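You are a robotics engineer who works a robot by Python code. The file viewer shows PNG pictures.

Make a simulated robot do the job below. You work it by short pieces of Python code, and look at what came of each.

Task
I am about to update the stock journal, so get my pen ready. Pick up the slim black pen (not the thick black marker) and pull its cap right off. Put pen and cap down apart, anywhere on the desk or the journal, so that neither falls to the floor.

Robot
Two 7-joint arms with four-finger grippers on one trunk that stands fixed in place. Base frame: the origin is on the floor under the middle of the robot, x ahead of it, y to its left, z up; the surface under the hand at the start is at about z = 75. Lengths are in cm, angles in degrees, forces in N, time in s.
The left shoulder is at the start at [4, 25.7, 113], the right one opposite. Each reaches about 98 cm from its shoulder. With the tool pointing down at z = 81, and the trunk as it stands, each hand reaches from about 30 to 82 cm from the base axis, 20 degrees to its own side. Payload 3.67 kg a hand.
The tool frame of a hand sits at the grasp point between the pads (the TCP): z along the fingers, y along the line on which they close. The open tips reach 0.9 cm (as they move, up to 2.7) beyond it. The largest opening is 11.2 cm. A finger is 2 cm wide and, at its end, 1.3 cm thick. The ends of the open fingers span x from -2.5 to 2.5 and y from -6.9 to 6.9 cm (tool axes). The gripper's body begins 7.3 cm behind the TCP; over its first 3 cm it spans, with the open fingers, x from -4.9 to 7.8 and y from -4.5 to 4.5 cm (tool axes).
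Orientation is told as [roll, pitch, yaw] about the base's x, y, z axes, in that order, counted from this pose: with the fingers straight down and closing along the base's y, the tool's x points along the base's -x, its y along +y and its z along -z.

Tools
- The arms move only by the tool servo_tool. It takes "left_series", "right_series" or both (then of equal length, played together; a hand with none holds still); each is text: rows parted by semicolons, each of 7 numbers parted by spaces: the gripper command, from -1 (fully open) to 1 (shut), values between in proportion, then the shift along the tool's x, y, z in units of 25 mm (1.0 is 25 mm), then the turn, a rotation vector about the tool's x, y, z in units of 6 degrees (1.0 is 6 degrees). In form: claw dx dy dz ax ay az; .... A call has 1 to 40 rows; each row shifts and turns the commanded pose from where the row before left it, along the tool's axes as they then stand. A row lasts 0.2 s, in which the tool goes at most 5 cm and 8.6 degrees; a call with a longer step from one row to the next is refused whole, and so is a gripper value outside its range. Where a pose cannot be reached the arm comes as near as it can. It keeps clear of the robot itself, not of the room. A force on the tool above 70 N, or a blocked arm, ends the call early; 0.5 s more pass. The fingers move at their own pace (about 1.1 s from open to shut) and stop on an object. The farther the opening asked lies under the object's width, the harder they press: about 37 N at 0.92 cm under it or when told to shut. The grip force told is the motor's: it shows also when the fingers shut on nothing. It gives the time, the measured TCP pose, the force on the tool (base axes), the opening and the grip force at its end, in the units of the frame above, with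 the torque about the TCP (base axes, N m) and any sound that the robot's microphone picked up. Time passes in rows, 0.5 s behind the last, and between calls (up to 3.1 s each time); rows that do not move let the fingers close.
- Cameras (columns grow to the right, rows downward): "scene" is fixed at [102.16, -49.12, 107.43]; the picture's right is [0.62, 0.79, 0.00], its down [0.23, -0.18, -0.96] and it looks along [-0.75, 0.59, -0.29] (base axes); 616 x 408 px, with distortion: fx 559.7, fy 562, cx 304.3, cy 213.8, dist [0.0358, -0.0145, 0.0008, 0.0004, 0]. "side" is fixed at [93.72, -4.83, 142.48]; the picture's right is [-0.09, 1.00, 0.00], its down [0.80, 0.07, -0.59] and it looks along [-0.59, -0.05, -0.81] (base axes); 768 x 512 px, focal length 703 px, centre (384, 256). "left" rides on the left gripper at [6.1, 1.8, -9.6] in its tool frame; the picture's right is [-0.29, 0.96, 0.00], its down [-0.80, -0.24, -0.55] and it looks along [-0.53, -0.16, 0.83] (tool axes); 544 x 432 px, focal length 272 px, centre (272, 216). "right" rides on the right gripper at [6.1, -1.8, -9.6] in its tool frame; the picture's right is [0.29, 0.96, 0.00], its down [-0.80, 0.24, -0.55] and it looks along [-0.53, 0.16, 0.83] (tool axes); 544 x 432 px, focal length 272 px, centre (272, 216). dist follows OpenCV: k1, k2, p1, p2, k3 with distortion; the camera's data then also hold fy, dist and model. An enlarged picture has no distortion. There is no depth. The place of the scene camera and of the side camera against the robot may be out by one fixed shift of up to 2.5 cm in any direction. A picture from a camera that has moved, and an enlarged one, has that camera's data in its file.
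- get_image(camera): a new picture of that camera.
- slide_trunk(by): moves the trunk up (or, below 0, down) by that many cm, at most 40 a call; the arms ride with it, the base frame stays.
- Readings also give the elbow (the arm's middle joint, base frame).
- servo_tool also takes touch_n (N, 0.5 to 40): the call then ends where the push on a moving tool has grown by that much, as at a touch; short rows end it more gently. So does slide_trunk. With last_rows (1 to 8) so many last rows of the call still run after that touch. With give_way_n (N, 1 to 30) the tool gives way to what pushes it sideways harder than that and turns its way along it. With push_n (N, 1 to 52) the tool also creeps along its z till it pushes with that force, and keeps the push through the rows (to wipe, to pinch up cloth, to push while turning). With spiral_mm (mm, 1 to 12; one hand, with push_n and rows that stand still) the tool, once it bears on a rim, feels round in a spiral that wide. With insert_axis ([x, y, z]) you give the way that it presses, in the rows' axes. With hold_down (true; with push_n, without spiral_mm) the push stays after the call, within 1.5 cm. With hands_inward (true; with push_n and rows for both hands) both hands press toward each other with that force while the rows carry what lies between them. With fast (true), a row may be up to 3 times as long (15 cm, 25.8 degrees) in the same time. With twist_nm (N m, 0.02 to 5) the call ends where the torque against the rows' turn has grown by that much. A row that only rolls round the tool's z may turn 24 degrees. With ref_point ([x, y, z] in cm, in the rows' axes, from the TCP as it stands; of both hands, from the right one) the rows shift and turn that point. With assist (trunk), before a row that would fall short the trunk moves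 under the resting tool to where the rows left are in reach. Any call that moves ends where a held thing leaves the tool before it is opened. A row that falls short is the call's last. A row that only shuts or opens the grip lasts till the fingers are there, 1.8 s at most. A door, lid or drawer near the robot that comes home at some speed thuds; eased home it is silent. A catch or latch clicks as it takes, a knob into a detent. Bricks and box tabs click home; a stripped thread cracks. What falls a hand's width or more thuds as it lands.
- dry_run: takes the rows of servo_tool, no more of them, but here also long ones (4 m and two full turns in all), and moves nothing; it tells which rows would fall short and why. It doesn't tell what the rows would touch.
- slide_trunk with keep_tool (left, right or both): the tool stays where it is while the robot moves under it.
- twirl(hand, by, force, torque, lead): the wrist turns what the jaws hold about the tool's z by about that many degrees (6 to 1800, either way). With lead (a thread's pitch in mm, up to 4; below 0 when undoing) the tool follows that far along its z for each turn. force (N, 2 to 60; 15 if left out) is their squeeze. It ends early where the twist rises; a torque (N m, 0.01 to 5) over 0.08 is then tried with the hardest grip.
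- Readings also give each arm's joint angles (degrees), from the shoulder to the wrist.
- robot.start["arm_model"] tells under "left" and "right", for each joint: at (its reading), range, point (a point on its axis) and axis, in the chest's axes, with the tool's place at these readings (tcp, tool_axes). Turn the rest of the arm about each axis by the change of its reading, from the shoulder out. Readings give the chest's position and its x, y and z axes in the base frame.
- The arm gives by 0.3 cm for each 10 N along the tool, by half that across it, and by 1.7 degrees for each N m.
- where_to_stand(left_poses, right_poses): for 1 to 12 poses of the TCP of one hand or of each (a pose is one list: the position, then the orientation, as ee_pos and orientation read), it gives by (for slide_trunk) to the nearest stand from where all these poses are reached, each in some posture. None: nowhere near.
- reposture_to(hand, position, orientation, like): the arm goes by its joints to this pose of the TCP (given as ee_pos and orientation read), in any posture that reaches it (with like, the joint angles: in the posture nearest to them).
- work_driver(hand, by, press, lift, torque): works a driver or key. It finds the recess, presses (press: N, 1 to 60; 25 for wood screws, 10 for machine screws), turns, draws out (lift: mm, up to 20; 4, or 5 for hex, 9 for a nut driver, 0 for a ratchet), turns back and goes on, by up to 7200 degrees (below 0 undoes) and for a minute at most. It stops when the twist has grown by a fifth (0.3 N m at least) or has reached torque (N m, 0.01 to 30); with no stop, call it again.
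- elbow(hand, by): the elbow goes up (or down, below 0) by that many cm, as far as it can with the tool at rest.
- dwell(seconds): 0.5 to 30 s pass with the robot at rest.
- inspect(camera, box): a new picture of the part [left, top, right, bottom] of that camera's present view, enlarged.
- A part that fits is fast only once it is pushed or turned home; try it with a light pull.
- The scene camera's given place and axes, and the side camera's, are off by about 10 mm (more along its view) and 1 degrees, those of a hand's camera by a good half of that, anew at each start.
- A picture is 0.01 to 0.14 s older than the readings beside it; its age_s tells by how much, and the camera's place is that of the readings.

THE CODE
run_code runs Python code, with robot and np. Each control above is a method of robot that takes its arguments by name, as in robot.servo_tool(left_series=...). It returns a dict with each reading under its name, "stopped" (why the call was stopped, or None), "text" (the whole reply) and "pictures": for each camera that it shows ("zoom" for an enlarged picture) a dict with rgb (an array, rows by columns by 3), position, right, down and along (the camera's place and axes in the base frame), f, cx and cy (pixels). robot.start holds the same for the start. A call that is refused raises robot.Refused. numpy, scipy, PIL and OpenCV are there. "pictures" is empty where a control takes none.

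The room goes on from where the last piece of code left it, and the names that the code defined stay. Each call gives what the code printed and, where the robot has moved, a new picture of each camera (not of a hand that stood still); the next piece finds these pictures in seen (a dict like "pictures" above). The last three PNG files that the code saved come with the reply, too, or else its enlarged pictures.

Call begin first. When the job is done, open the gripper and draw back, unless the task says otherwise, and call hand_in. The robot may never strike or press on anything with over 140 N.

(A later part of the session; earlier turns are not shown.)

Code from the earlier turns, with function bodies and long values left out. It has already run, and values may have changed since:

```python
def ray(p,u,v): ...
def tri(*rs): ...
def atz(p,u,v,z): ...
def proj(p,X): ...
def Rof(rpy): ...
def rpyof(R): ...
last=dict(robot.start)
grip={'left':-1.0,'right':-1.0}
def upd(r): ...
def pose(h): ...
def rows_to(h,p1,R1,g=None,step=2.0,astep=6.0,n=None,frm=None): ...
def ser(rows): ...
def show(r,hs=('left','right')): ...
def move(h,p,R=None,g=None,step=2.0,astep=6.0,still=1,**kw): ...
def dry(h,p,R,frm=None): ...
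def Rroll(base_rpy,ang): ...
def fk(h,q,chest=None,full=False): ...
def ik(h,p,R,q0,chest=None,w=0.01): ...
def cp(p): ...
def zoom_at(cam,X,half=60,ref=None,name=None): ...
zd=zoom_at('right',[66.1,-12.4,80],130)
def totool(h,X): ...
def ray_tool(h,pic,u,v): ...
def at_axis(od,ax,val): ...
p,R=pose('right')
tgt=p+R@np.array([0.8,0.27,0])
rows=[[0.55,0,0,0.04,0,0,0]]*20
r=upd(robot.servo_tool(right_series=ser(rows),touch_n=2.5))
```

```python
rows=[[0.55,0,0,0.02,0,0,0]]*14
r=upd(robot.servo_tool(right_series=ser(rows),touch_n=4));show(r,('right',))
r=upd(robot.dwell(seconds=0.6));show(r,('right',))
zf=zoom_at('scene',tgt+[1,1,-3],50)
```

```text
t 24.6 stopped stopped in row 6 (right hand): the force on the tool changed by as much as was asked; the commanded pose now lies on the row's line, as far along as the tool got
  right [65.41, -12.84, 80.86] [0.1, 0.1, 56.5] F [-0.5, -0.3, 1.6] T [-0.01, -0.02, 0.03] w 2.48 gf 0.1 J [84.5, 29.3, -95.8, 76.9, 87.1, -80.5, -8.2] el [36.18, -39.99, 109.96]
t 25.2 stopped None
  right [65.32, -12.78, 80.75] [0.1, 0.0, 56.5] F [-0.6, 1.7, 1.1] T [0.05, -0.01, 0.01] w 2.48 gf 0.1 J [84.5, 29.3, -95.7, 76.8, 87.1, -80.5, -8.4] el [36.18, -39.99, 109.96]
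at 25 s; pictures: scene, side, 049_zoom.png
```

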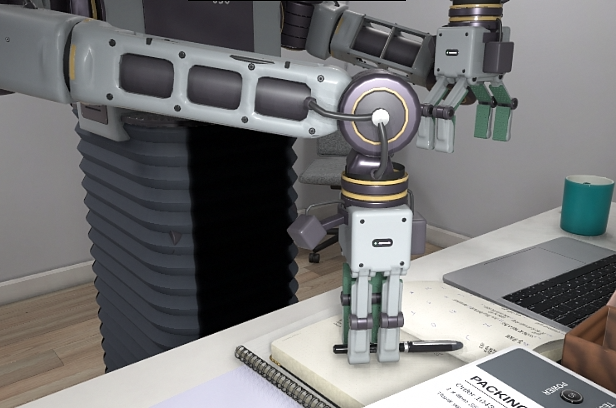

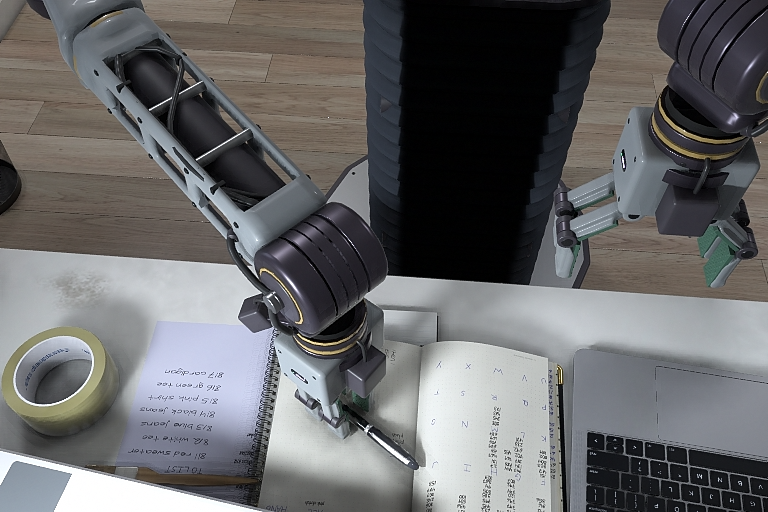

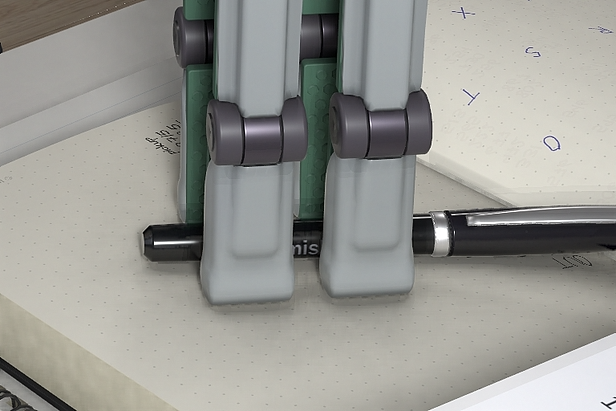

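```python
rows=[[0.55,0,0,-0.02,0,0,0]]+[[g,0,0,0,0,0,0] for g in (0.65,0.72,0.78,0.84,0.9,1,1,1)]
grip['right']=1
r=upd(robot.servo_tool(right_series=ser(rows)));show(r,('right',))
ze=zoom_at('right',tgt+[0,0,-3.5],110)
zf=zoom_at('scene',tgt+[1,1,-3],50)
```

```text
t 27.6 stopped None
  right [65.47, -12.85, 80.81] [-0.2, 0.1, 56.3] F [0.4, 0.2, 0.4] T [-0.01, 0.03, 0.01] w 1.04 gf 36.3 J [84.6, 29.1, -95.8, 76.7, 86.9, -80.7, -8.2] el [35.91, -39.86, 110.13]
at 28 s; pictures: scene, right, side, 053_zoom.png, 055_zoom.png
```

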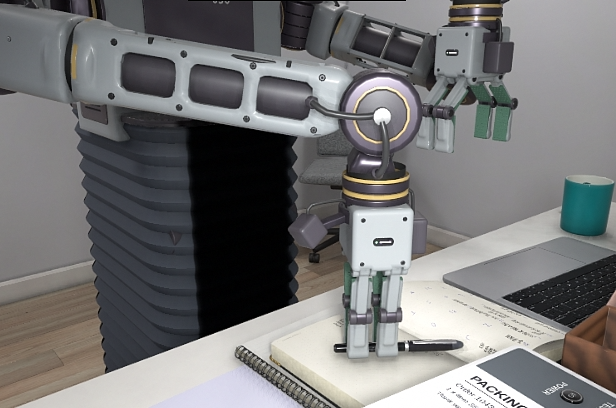

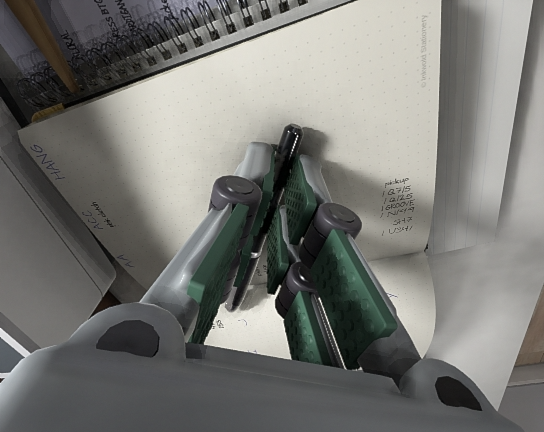

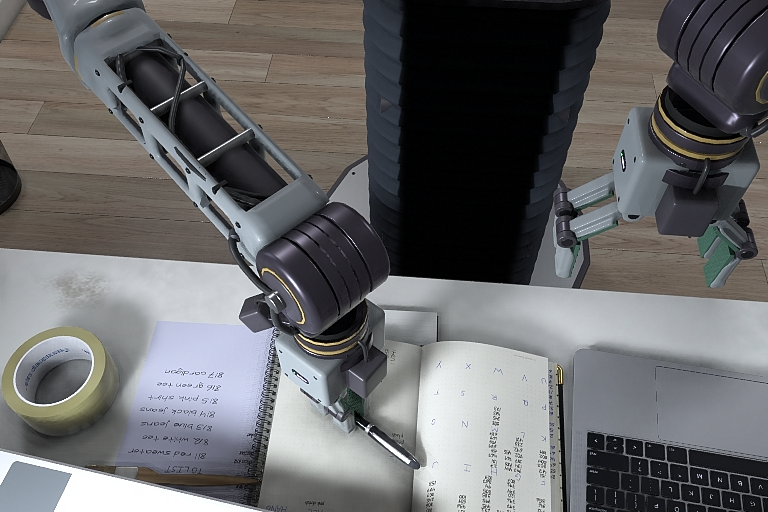

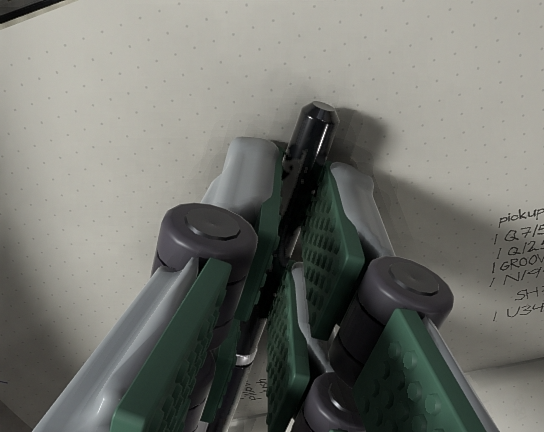

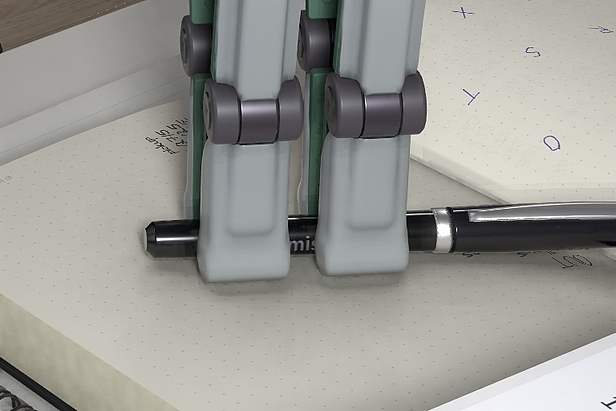

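```python
p,R=pose('right')
pick_p,pick_R=p.copy(),R.copy()
r=move('right',p+[0,0,2],None,step=0.5,still=1)
r=move('right',p+[0,0,7],None,step=1.2,still=2)
zs1=zoom_at('scene',p+[2,3,4.5],55)
zs2=zoom_at('side',p+[2,3,4.5],65)
```

```text
t 28.8 stopped None
  right [65.37, -12.89, 82.9] [-0.1, 0.2, 56.3] F [-1.2, 0.3, -0.7] T [-0.02, -0.01, 0.01] w 1.04 gf 36.5 J [85.8, 29.6, -94.7, 77.5, 87.5, -82.5, -8.0] el [36.19, -40.34, 110.82]
t 30.2 stopped None
  right [65.39, -12.92, 87.86] [-0.1, 0.2, 56.3] F [0.6, -0.6, -0.4] T [-0.02, 0.01, -0.01] w 1.04 gf 36.3 J [88.7, 30.3, -92.1, 78.8, 89.0, -87.0, -7.8] el [35.87, -40.58, 112.66]
at 30 s; pictures: scene, right, side, 060_zoom.png, 062_zoom.png
```

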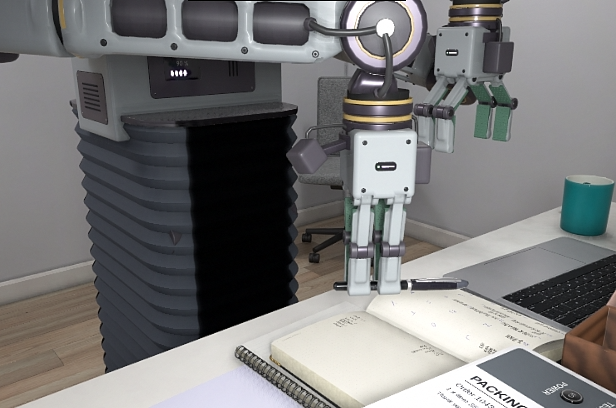

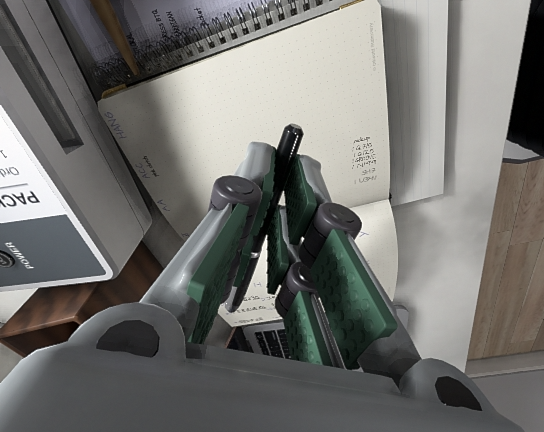

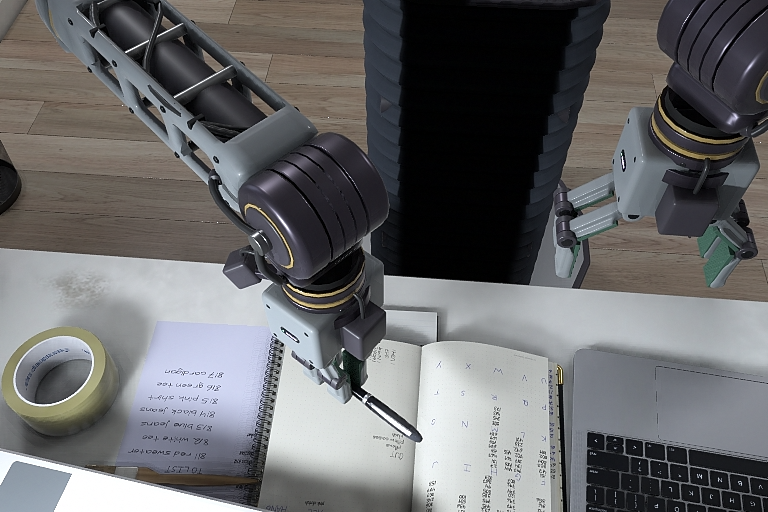

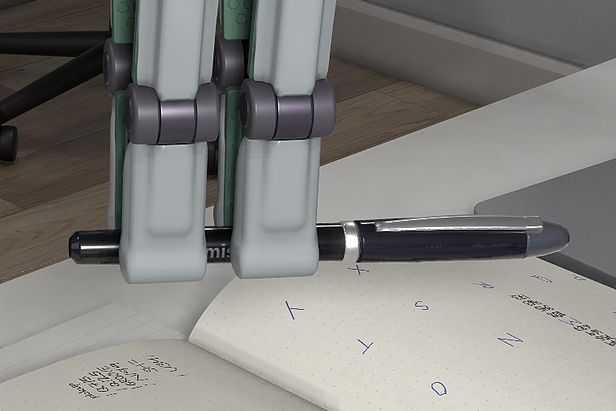

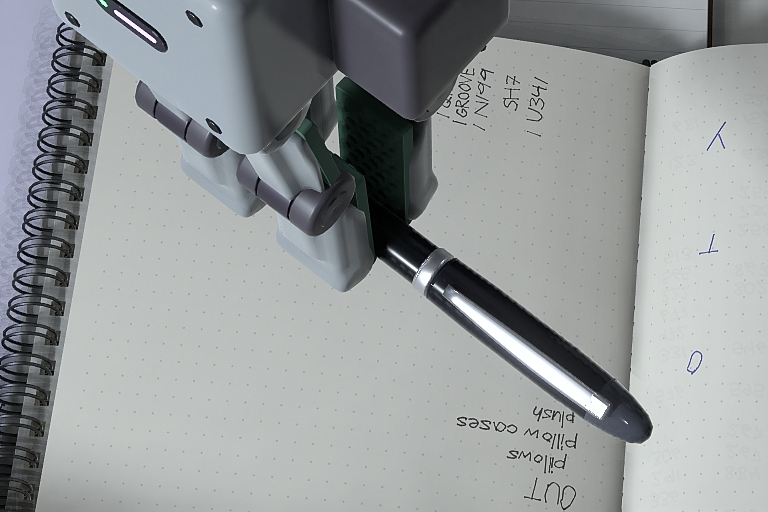

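```python
pts={'tail':((70,247),None),'band':((351,241),(433,272)),'tip':((569,238),(647,436))}
for n in('band','tip'):
    X,e=tri(ray(zs1,*pts[n][0]),ray(zs2,*pts[n][1]));print(n,X,e,totool('right',X))
X,e=tri(ray(zs1,312,277),ray(zs2,343,292));print('finger corner',X,e,totool('right',X))
X,e=tri(ray(zs1,236,279),ray(zs2,279,243));print('finger corner2',X,e,totool('right',X))
pr=seen['right']
for n,uv in (('tail',(293,128)),('tip',(231,309))):
    od=ray_tool('right',pr,*uv);print(n,at_axis(od,2,2.2),at_axis(od,2,2.5))
RR=Rroll([0,0,90],-55);RL=Rof([0,0,-90])
axis_pt=np.array([62.5,-10,85.5])
pR=axis_pt-RR[:,2]*2.25
print(pR,rpyof(RR))
dry('right',pR,RR)
dry('left',[60,14,94],RL)
print(ik('right',pR,RR,last['right_joint angles']))
```

```text
band [67.55 -8.66 84.28] [0.34, 0.34] [-4.76  0.57  3.56]
tip [70.92 -3.61 84.15] [0.35, 0.35] [-10.82   0.57   3.67]
finger corner [ 68.04 -10.67  83.96] [0.3, 0.3] [-3.35 -0.95  3.89]
finger corner2 [ 66.92 -12.31  83.93] [0.25, 0.25] [-1.37 -0.92  3.92]
tail [3.25 0.13 2.2 ] [3.18 0.17 2.5 ]
tip [-9.32  0.11  2.2 ] [-9.71  0.15  2.5 ]
[ 60.66 -10.    86.79] [-55.   0.  90.]
every row is in reach
every row is in reach
(array([ 75.44,  43.97, -95.46, 119.24,  17.2 , -74.63,  -0.55]), np.float64(0.0004042056856513115))
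at 30 s; pictures: scene, side
```

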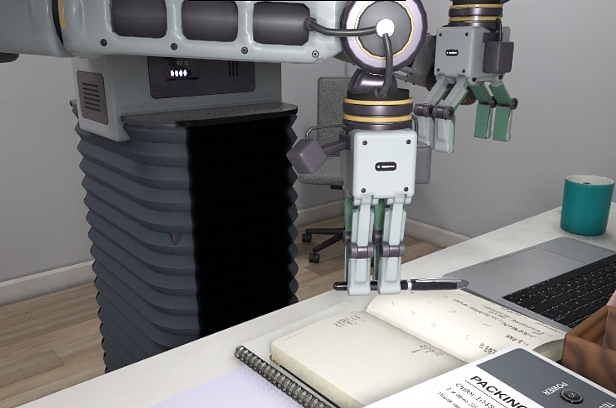

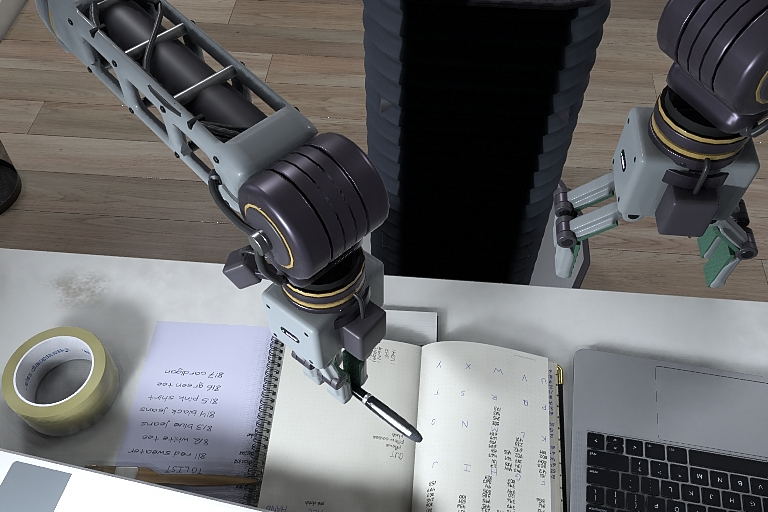

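```python
r=move('right',pR,RR,step=1.0,astep=4,still=2)
r=move('left',[60,14,94],RL,step=1.5,astep=6,still=2,g=0.2)
zs1=zoom_at('scene',axis_pt+[0,4,0],55)
zs2=zoom_at('side',axis_pt+[0,4,0],65)
```

```text
t 33.9 stopped None
  right [60.64, -9.89, 86.62] [-54.6, -0.2, 89.8] F [0.9, 0.0, -0.6] T [-0.02, 0.03, 0.02] w 1.04 gf 36.6 J [89.6, 41.3, -111.0, 119.3, 20.7, -71.4, 10.0] el [32.24, -46.76, 112.81]
t 38.6 stopped None
  left [59.92, 14.1, 94.23] [0.1, -0.2, -90.0] F [0.5, 0.5, 0.4] T [0.0, 0.01, -0.01] w 4.52 gf 0.1 J [79.2, 36.7, -73.2, 93.0, 81.6, -100.3, -35.8] el [33.52, 44.12, 109.83]
at 39 s; pictures: scene, right, left, side, 070_zoom.png, 072_zoom.png
```

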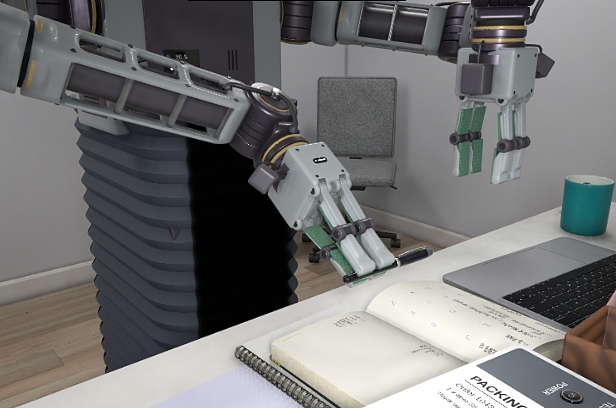

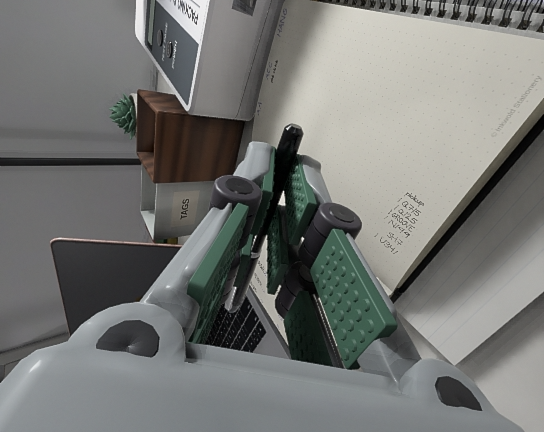

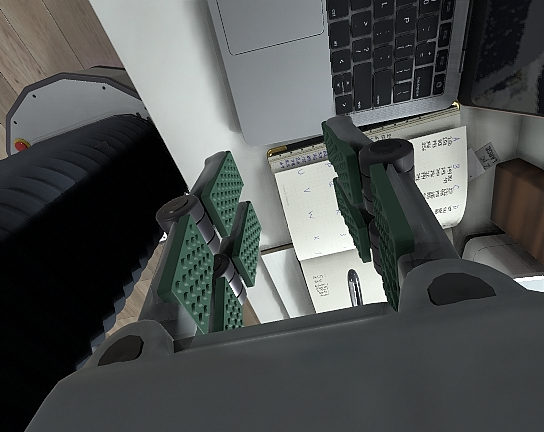

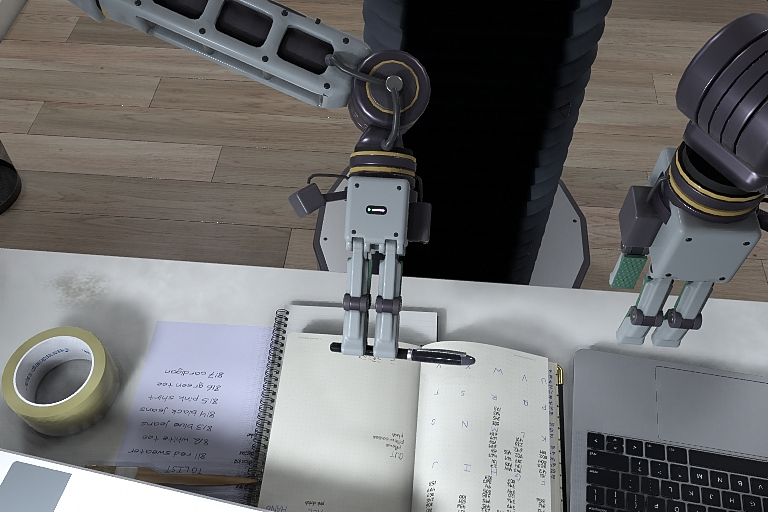

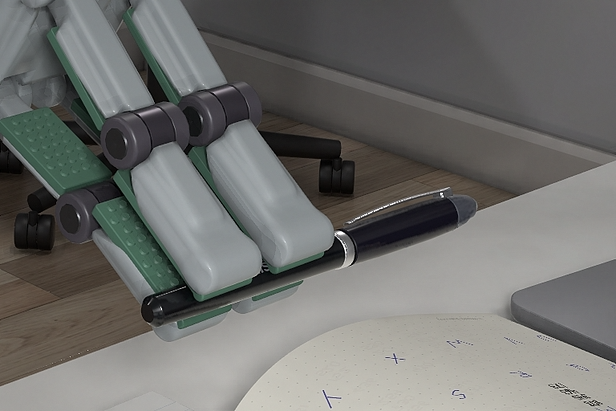

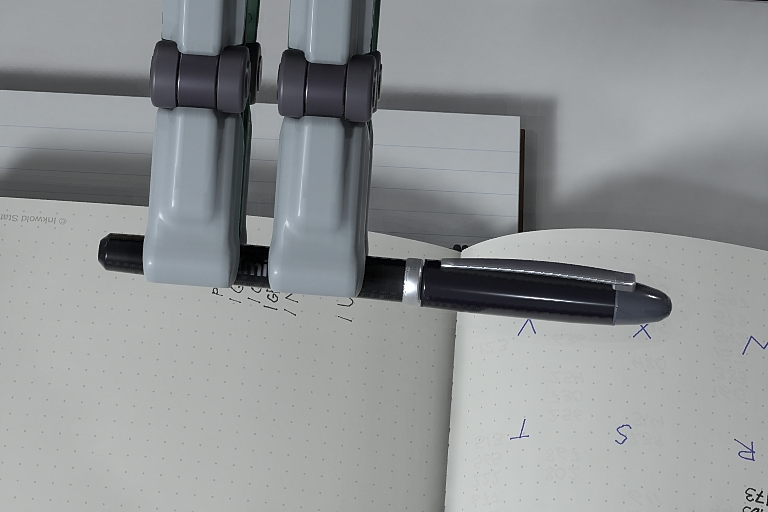

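```python
p,R=pose('right')
capc=p+R@np.array([-6.7,0,2.37]);print(capc,R[:,0])
pen_dir=R@np.array([-1,0,0.015]);pen_dir/=np.linalg.norm(pen_dir);print(pen_dir)
xl=-pen_dir*-1.0   # left tool x points away from the pen's tail
zl=np.array([0,0,-1.]);zl-=xl*(zl@xl);zl/=np.linalg.norm(zl)
RL=np.column_stack([xl,np.cross(zl,xl),zl]);print(rpyof(RL))
pL=capc-zl*2.15
dry('left',pL,RL)
r=move('left',pL+[0,5,3.5],RL,step=1.2,still=2,g=0.5,touch_n=8)
zl1=zoom_at('left',capc,100)
```

```text
[62.58 -3.22 85.34] [-0.   -1.   -0.01]
[ 0.02  1.   -0.  ]
[  0.    -0.19 -90.91]
every row is in reach
t 44.3 stopped None
  left [62.46, 1.7, 90.79] [-0.1, 0.0, -90.4] F [0.3, -0.9, 0.4] T [0.03, -0.01, 0.01] w 2.8 gf 0.0 J [79.8, 18.1, -76.9, 77.6, 78.2, -97.3, -32.9] el [37.71, 33.97, 108.96]
at 44 s; pictures: scene, left, side, 077_zoom.png
```

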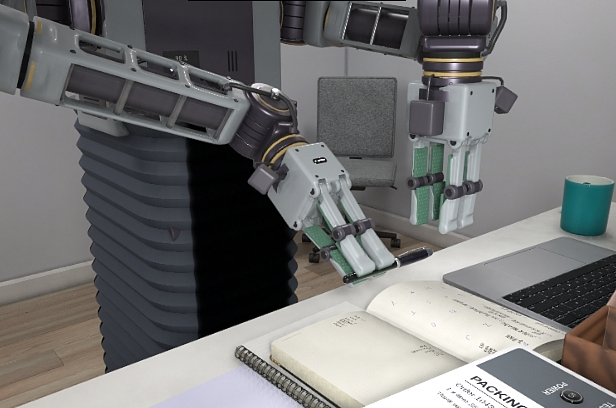

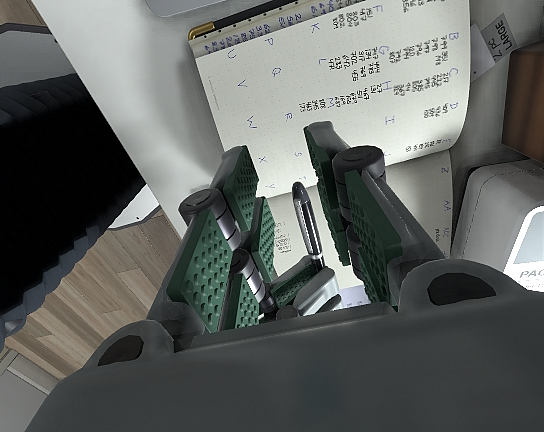

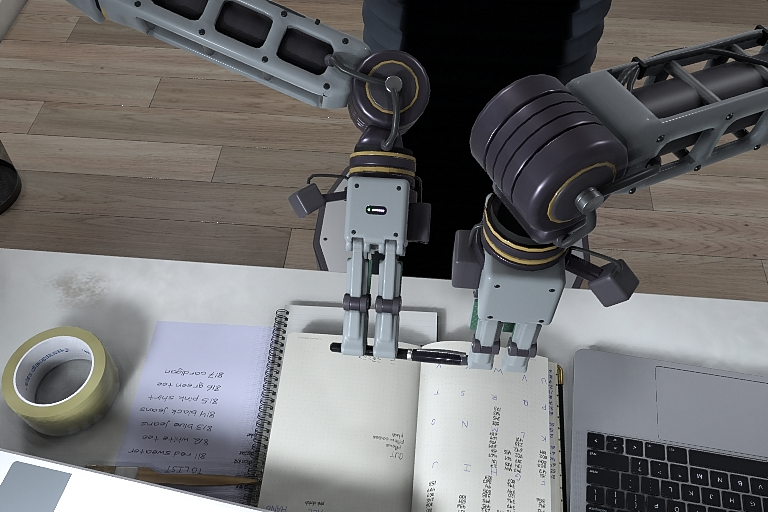

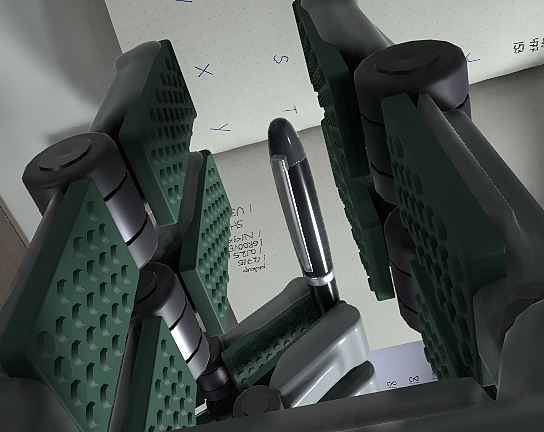

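```python
p,R=pose('right')
for s,z in((-3.85,2.35),(-9.9,2.45)):
    X=p+R@np.array([s,0,z]);print(proj(zl1,X),totool('left',X))
for n,uv in(('tip',(280,121)),('band',(319,278))):
    print(n,at_axis(ray_tool('left',zl1,*uv),2,5.45))
for uv in((166,41),(211,151),(227,333),(392,298)):
    print(uv,at_axis(ray_tool('left',zl1,*uv),2,2.65))
r=move('left',pL+[0,0.3,2.2],RL,step=0.8,still=2,touch_n=6)
zl2=zoom_at('left',capc,120)
zs1=zoom_at('scene',capc+[0,0,1],45)
```

```text
[292.3  280.39] [-7.77  0.15  5.48]
[246.27 129.4 ] [-1.72  0.2   5.5 ]
tip [-1.72  1.2   5.45]
band [-7.9   1.06  5.45]
(166, 41) [ 2.27 -0.56  2.65]
(211, 151) [-0.59 -0.45  2.65]
(227, 333) [-6.68 -1.87  2.65]
(392, 298) [-6.68  3.05  2.65]
t 46.9 stopped None
  left [62.77, -2.89, 89.8] [-0.2, 0.0, -91.0] F [0.5, -0.3, 0.0] T [0.02, 0.02, 0.0] w 2.8 gf 0.0 J [79.6, 11.1, -77.5, 71.4, 76.8, -96.3, -32.6] el [38.41, 29.34, 108.45]
at 47 s; pictures: scene, left, side, 081_zoom.png, 083_zoom.png
```

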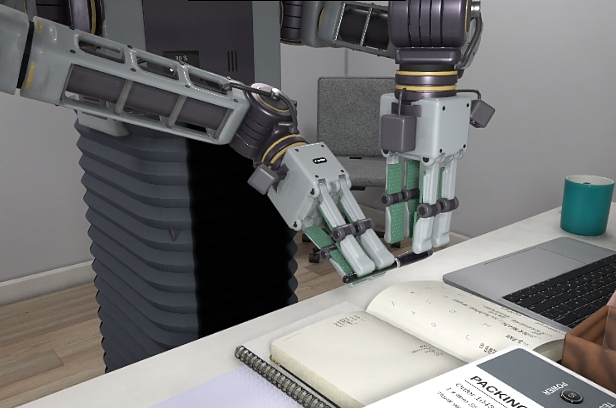

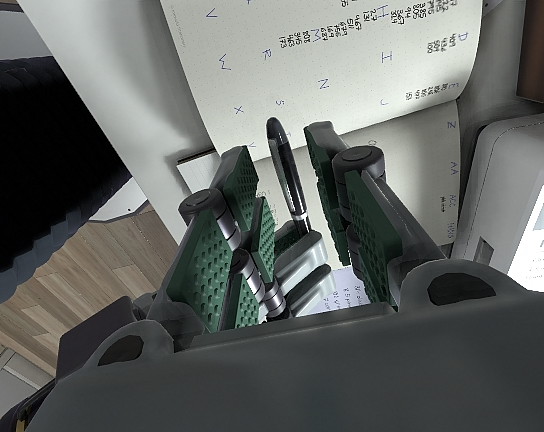

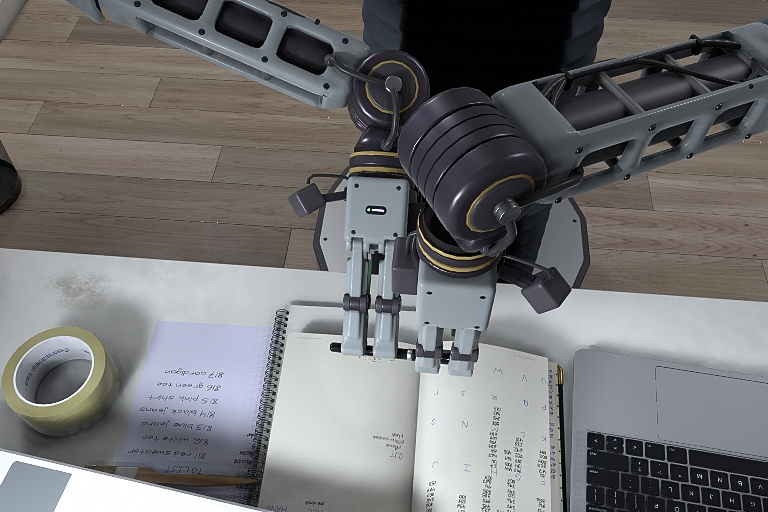

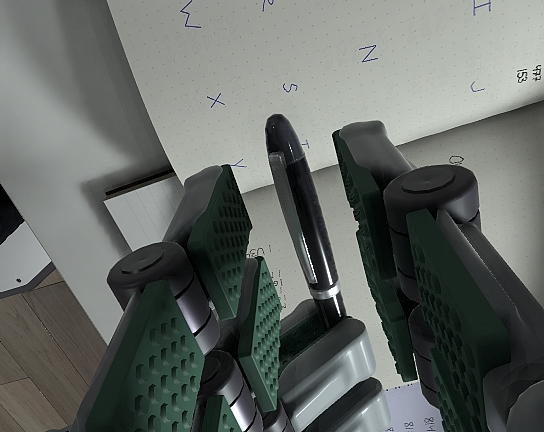

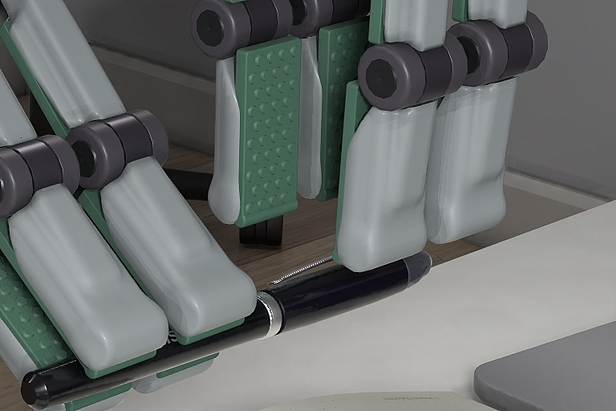

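```python
for uv in((230,166),(333,132),(265,257)):
    print(uv,at_axis(ray_tool('left',zl2,*uv),2,2.65))
for s,z in((-3.85,2.35),(-9.9,2.45)):
    X=p+R@np.array([s,0,z]);print(totool('left',X))
for n,uv in(('tip',(276,118)),('band',(325,290))):
    print(n,at_axis(ray_tool('left',zl2,*uv),2,4.45))
r=move('left',pL+[0.1,0.1,0.0],RL,step=0.4,still=2,touch_n=4)
zl3=zoom_at('left',capc,120)
zs1=zoom_at('scene',capc+[0,0,1],45)
zs2=zoom_at('side',capc+[0,-2,0],60)
```

```text
(230, 166) [ 2.15 -0.53  2.65]
(333, 132) [2.23 2.18 2.65]
(265, 257) [-0.65 -0.48  2.65]
[-3.19 -0.15  4.49]
[ 2.86 -0.16  4.51]
tip [2.52 0.81 4.45]
band [-3.46  0.77  4.45]
t 48.9 stopped None
  left [62.68, -3.24, 87.53] [0.2, -0.3, -91.0] F [-0.1, -0.2, 0.5] T [0.0, -0.02, 0.03] w 2.8 gf 0.0 J [77.8, 11.1, -78.2, 71.4, 75.4, -94.4, -32.5] el [38.41, 29.23, 107.39]
at 49 s; pictures: scene, left, side, 087_zoom.png, 089_zoom.png, 091_zoom.png
```

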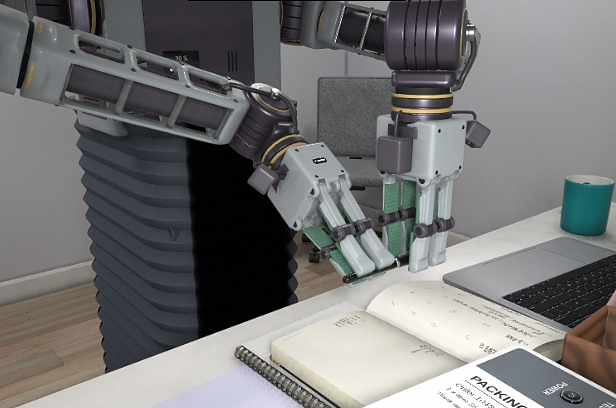

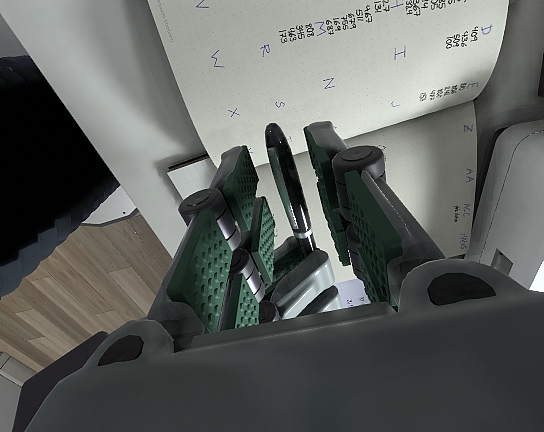

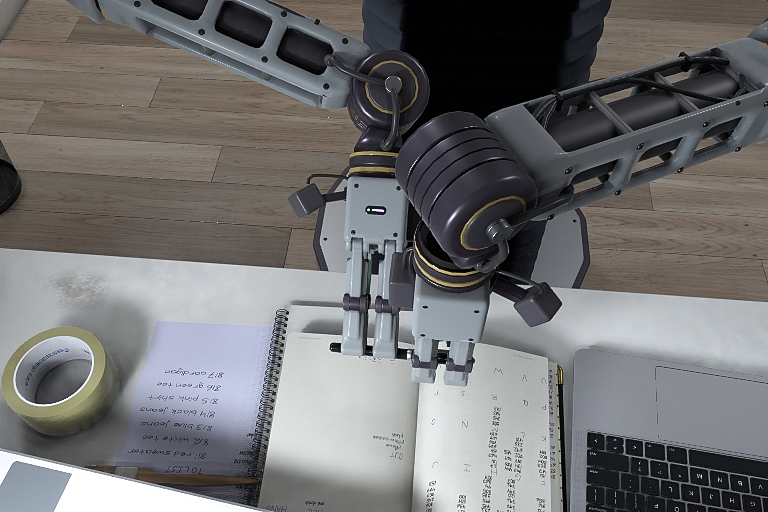

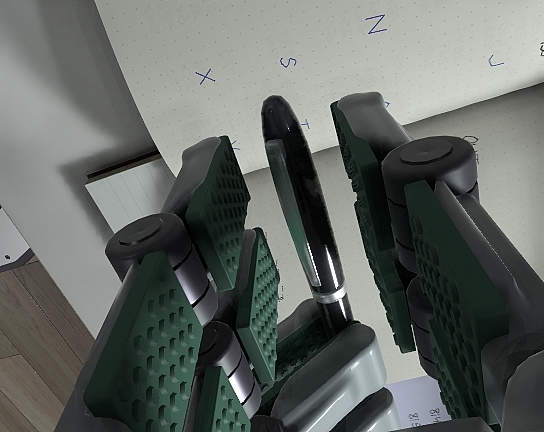

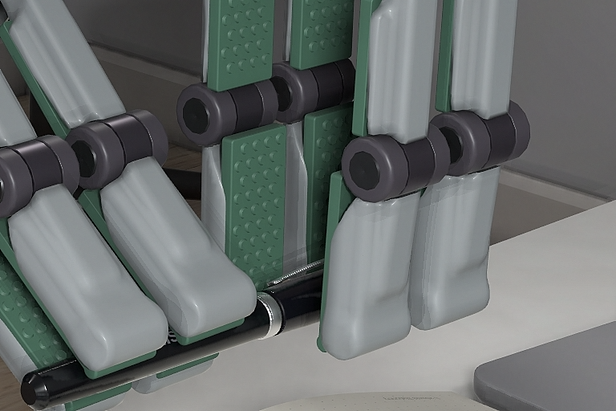

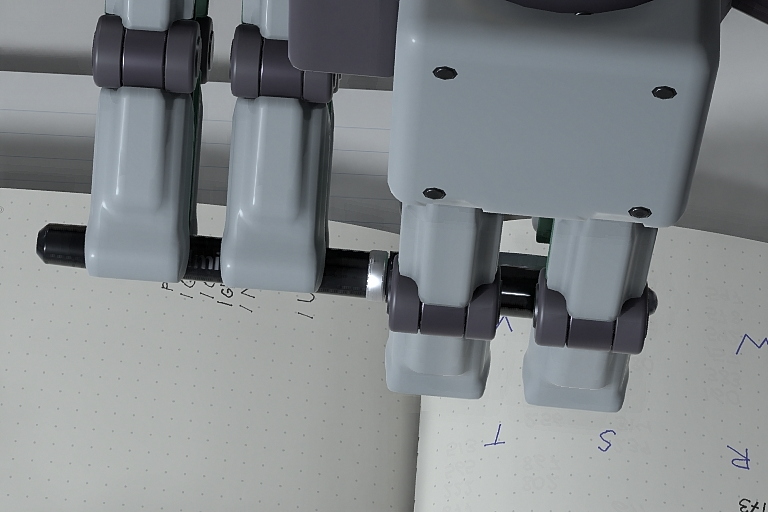

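```python
rows=[[g,0,0,0,0,0,0] for g in (0.6,0.68,0.73,0.77,0.8,0.83,0.83,0.83)]
r=upd(robot.servo_tool(left_series=ser(rows)));show(r)
rows=[[g,0,0,0,0,0,0] for g in (0.9,1,1,1)]
grip['left']=1
r=upd(robot.servo_tool(left_series=ser(rows)));show(r)
zl3=zoom_at('left',capc,120)
zs1=zoom_at('scene',capc+[0,0,1],45)
zs2=zoom_at('side',capc+[0,-2,0],60)
```

```text
t 51.6 stopped None
  left [62.71, -3.25, 87.51] [0.4, -0.4, -91.1] F [0.5, 0.1, 0.6] T [-0.05, 0.04, -0.01] w 1.19 gf 13.6 J [77.7, 11.2, -78.2, 71.5, 75.3, -94.2, -32.6] el [38.41, 29.23, 107.39]
  right [60.78, -10.11, 86.61] [-55.2, -0.4, 89.9] F [0.1, 0.5, -1.4] T [-0.03, -0.01, -0.01] w 1.04 gf 36.6 J [89.4, 41.3, -111.1, 119.5, 19.9, -71.7, 10.4] el [32.32, -46.64, 113.03]
t 52.6 stopped None
  left [62.67, -3.19, 87.55] [0.4, -0.4, -91.0] F [0.7, -2.8, 0.7] T [-0.08, -0.01, 0.01] w 1.19 gf 22.5 J [77.7, 11.3, -78.2, 71.7, 75.3, -94.3, -32.5] el [38.54, 29.12, 107.65]
  right [60.75, -10.05, 86.64] [-55.2, -0.4, 90.0] F [-1.3, 2.2, 0.5] T [-0.04, 0.0, 0.05] w 1.04 gf 36.2 J [89.4, 41.3, -111.1, 119.6, 19.9, -71.6, 10.4] el [32.32, -46.64, 113.03]
at 53 s; pictures: scene, left, side, 096_zoom.png, 098_zoom.png, 100_zoom.png
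```

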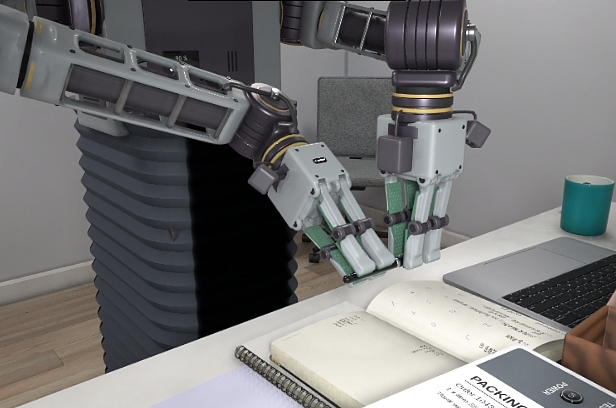

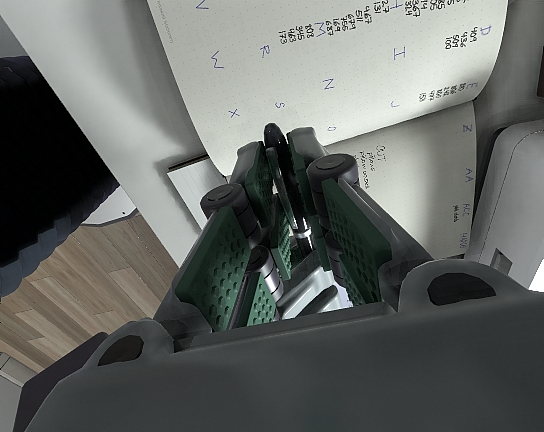

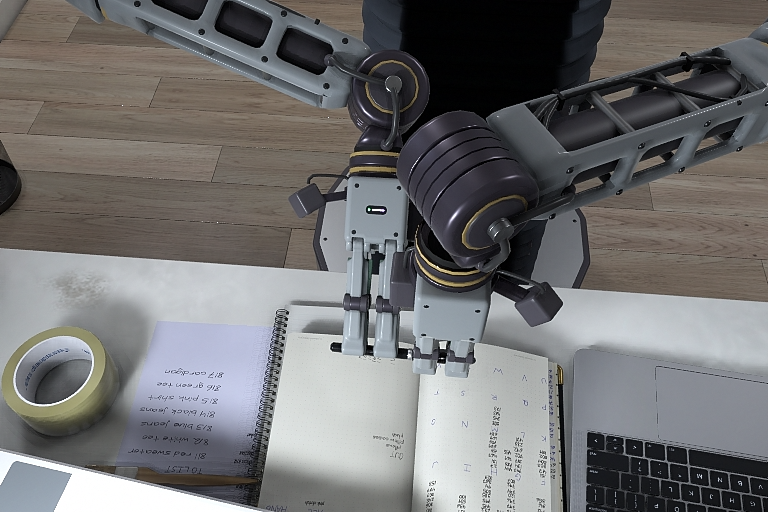

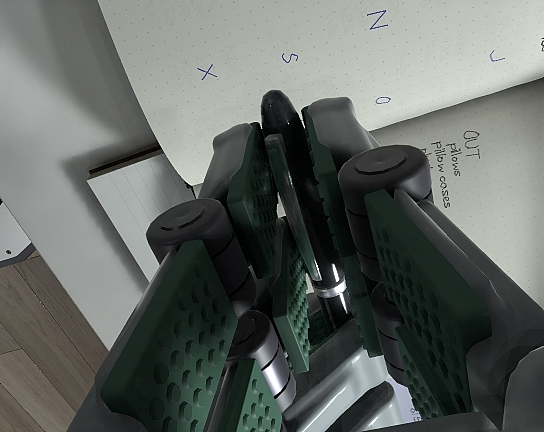

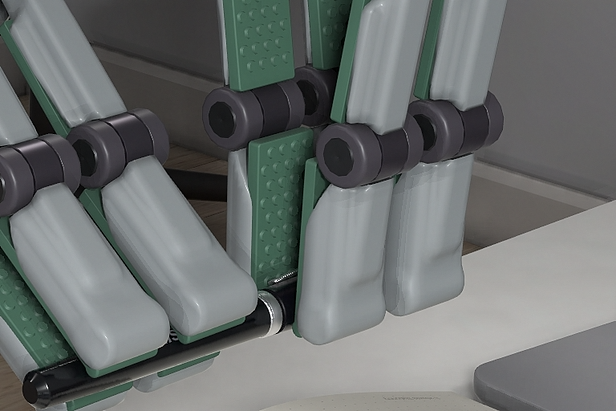

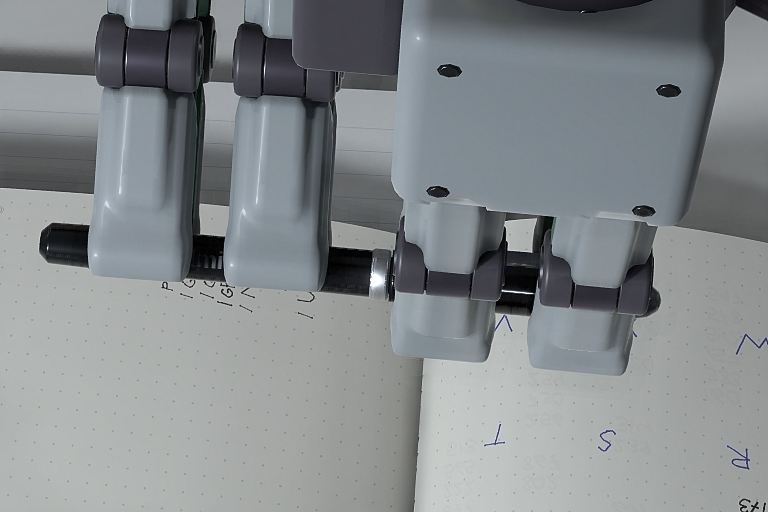

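```python
r=upd(robot.dwell(seconds=1));show(r)
for i in range(5):
    d=pose('left')[1].T@pen_dir
    rows=[[1,*(d*0.1/2.5),0,0,0]]*3+[[1,0,0,0,0,0,0]]*2
    r=upd(robot.servo_tool(left_series=ser(rows)));show(r)
    if r['stopped'] or np.linalg.norm(r['left_ft_force'])>25: break
print(r['text'])
zs1=zoom_at('scene',capc+[0,0,1],45)
zs2=zoom_at('side',capc+[0,-2,0],60)
```

```text
t 53.6 stopped None
  left [62.68, -3.19, 87.55] [0.4, -0.4, -91.0] F [0.4, -1.5, -0.4] T [-0.02, -0.01, 0.01] w 1.19 gf 22.9 J [77.7, 11.3, -78.2, 71.7, 75.3, -94.3, -32.5] el [38.4, 29.39, 107.34]
  right [60.75, -10.05, 86.64] [-55.2, -0.4, 90.0] F [0.0, 1.6, -1.0] T [0.0, -0.03, 0.09] w 1.04 gf 36.6 J [89.4, 41.3, -111.1, 119.6, 19.9, -71.6, 10.4] el [32.32, -46.64, 113.03]
t 54.7 stopped None
  left [62.43, -3.01, 87.49] [0.3, -0.7, -91.1] F [-0.3, -7.0, 0.3] T [-0.09, 0.0, 0.06] w 1.19 gf 22.0 J [77.6, 11.6, -78.1, 72.0, 75.3, -94.2, -32.6] el [38.44, 29.71, 107.25]
  right [60.67, -9.84, 86.77] [-55.1, -0.4, 90.2] F [0.4, 6.2, -1.0] T [-0.01, 0.03, 0.06] w 1.04 gf 36.2 J [89.4, 41.2, -111.1, 119.5, 19.9, -71.5, 10.4] el [32.22, -46.13, 112.7]
t 55.8 stopped None
  left [62.67, -2.53, 87.47] [0.3, -0.4, -91.0] F [-0.4, 0.0, 0.2] T [0.0, -0.02, 0.02] w 1.19 gf 22.3 J [77.6, 12.1, -78.0, 72.3, 75.3, -94.4, -32.8] el [38.42, 29.85, 107.16]
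  right [60.65, -10.03, 86.79] [-55.2, -0.4, 90.0] F [0.1, 0.0, -0.3] T [0.03, 0.02, 0.03] w 1.04 gf 37.1 J [89.4, 41.4, -111.1, 119.5, 19.8, -71.7, 10.5] el [32.51, -46.68, 112.81]
heard pop
t 56.9 stopped None
  left [62.64, -2.33, 87.72] [0.3, -0.4, -91.1] F [0.8, 0.6, -0.3] T [-0.01, 0.04, -0.01] w 1.19 gf 22.0 J [78.4, 12.8, -79.1, 72.8, 76.4, -93.8, -32.6] el [38.46, 30.43, 107.72]
  right [60.65, -10.02, 86.79] [-55.2, -0.4, 90.0] F [0.6, -0.2, -0.1] T [0.02, -0.02, -0.01] w 1.04 gf 36.7 J [89.5, 41.4, -111.0, 119.6, 20.0, -71.7, 10.4] el [32.21, -46.51, 112.42]
t 58.0 stopped None
  left [62.72, -2.02, 87.46] [0.3, -0.4, -91.1] F [0.0, -0.4, -0.1] T [0.02, -0.03, 0.01] w 1.19 gf 22.1 J [78.3, 13.1, -79.0, 73.0, 76.4, -93.8, -32.8] el [37.97, 30.19, 107.84]
  right [60.65, -10.02, 86.78] [-55.2, -0.4, 90.0] F [0.4, -0.1, -0.6] T [0.0, 0.0, 0.02] w 1.04 gf 36.0 J [89.5, 41.4, -111.0, 119.6, 20.0, -71.7, 10.4] el [32.21, -46.51, 112.42]
t 59.1 stopped None
  left [62.63, -1.71, 87.41] [0.3, -0.4, -91.1] F [0.4, -0.5, -0.2] T [0.03, -0.02, 0.02] w 1.19 gf 22.8 J [78.3, 13.5, -79.0, 73.3, 76.4, -93.9, -32.9] el [38.58, 30.71, 107.51]
  right [60.65, -10.02, 86.78] [-55.2, -0.4, 90.0] F [-0.6, 0.3, -0.6] T [0.0, -0.04, -0.04] w 1.04 gf 36.8 J [89.5, 41.4, -111.0, 119.6, 20.0, -71.7, 10.4] el [32.21, -46.51, 112.42]
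time_s: 59.1
left_ee_pos: [62.63, -1.71, 87.41]
left_orientation: [0.3, -0.4, -91.1]
left_ft_force: [0.4, -0.5, -0.2]
left_mean force: [0.53, -0.08, 0.12]
left_wrist_torque: [0.03, -0.02, 0.02]
left_gripper_width: 1.19
left_finger_force: 22.8
left_joint angles: [78.3, 13.5, -79.0, 73.3, 76.4, -93.9, -32.9]
left_elbow: [38.58, 30.71, 107.51]
right_ee_pos: [60.65, -10.02, 86.78]
right_orientation: [-55.2, -0.4, 90.0]
right_ft_force: [-0.6, 0.3, -0.6]
right_mean force: [-0.04, 0.06, -0.08]
right_wrist_torque: [0.0, -0.04, -0.04]
right_gripper_width: 1.04
right_finger_force: 36.8
right_joint angles: [89.5, 41.4, -111.0, 119.6, 20.0, -71.7, 10.4]
right_elbow: [32.21, -46.51, 112.42]
left joints allow a turn about the tool's z of: [140.0, -210.0]
trunk travel left (down, up): [-26.3, 25.1]
chest position: [0.58, -0.1, 113.96]
chest axes: [[1.0, 0.0, -0.0052], [0.0, 1.0, 0.0007], [0.0052, -0.0007, 1.0]]
at 59 s; pictures: scene, left, side, 109_zoom.png, 111_zoom.png
```

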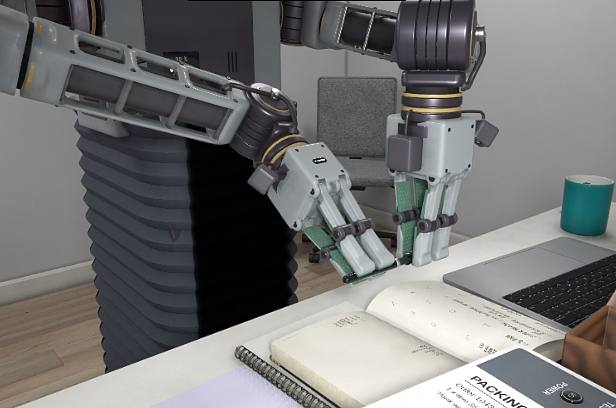

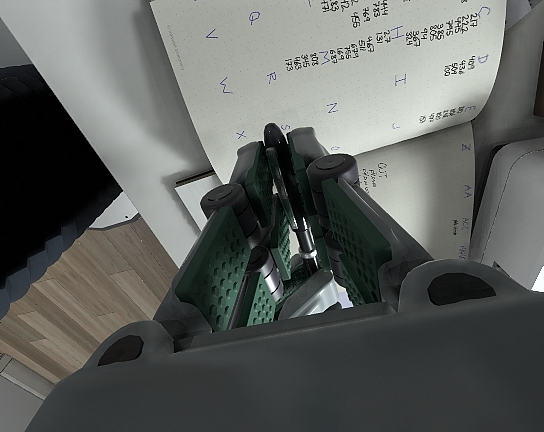

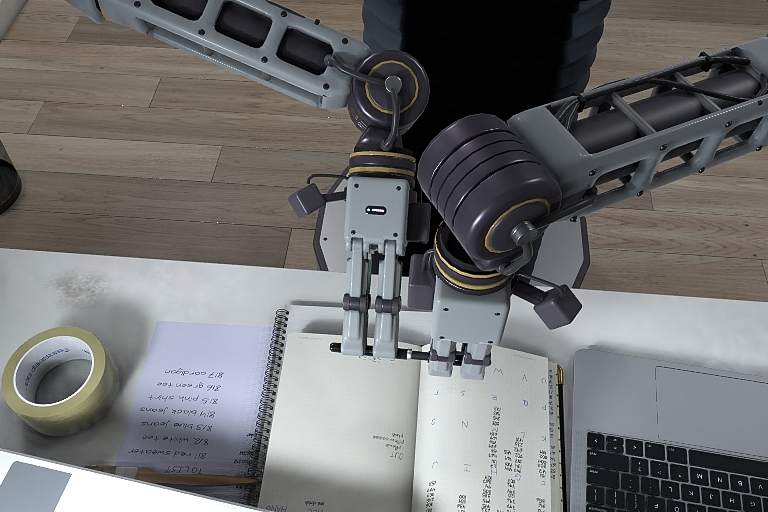

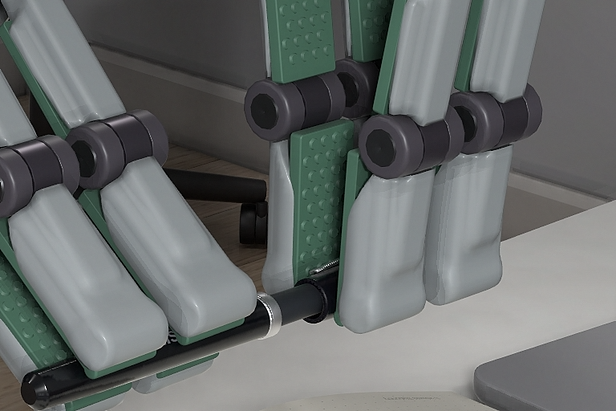

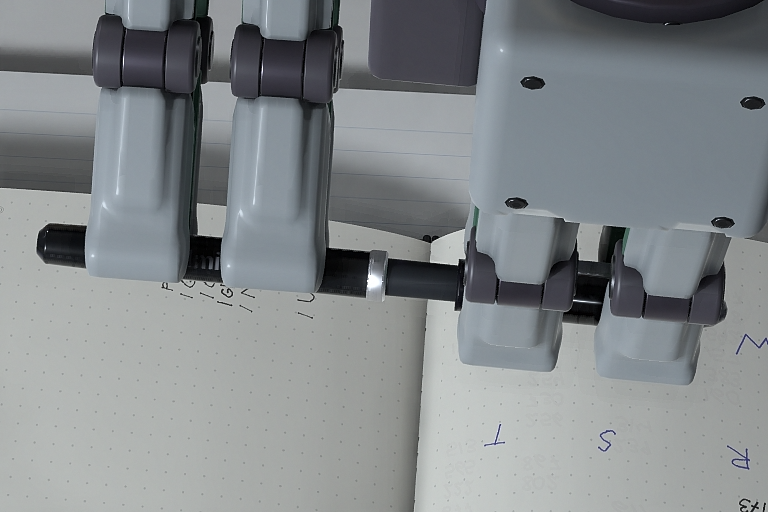

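```python
d=pose('left')[1].T@pen_dir
rows=[[1,*(d*0.3/2.5),0,0,0]]*24+[[1,0,0,0,0,0,0]]*2
r=upd(robot.servo_tool(left_series=ser(rows),touch_n=8));show(r)
zs1=zoom_at('scene',capc+[0,3,1],55)
zs2=zoom_at('side',capc+[0,1,0],90)
```

```text
t 64.5 stopped None
  left [62.75, 5.61, 87.45] [0.2, -0.4, -91.0] F [-0.8, -0.5, -0.4] T [-0.03, 0.0, -0.02] w 1.19 gf 22.7 J [76.8, 23.4, -77.3, 80.5, 76.6, -94.5, -35.9] el [36.75, 36.81, 107.24]
  right [60.65, -9.99, 86.79] [-55.3, -0.3, 89.9] F [0.1, -0.1, 0.8] T [-0.03, 0.01, -0.01] w 1.04 gf 37.0 J [89.5, 41.4, -111.0, 119.6, 20.0, -71.7, 10.4] el [32.21, -46.51, 112.42]
at 65 s; pictures: scene, left, side, 115_zoom.png, 117_zoom.png
```

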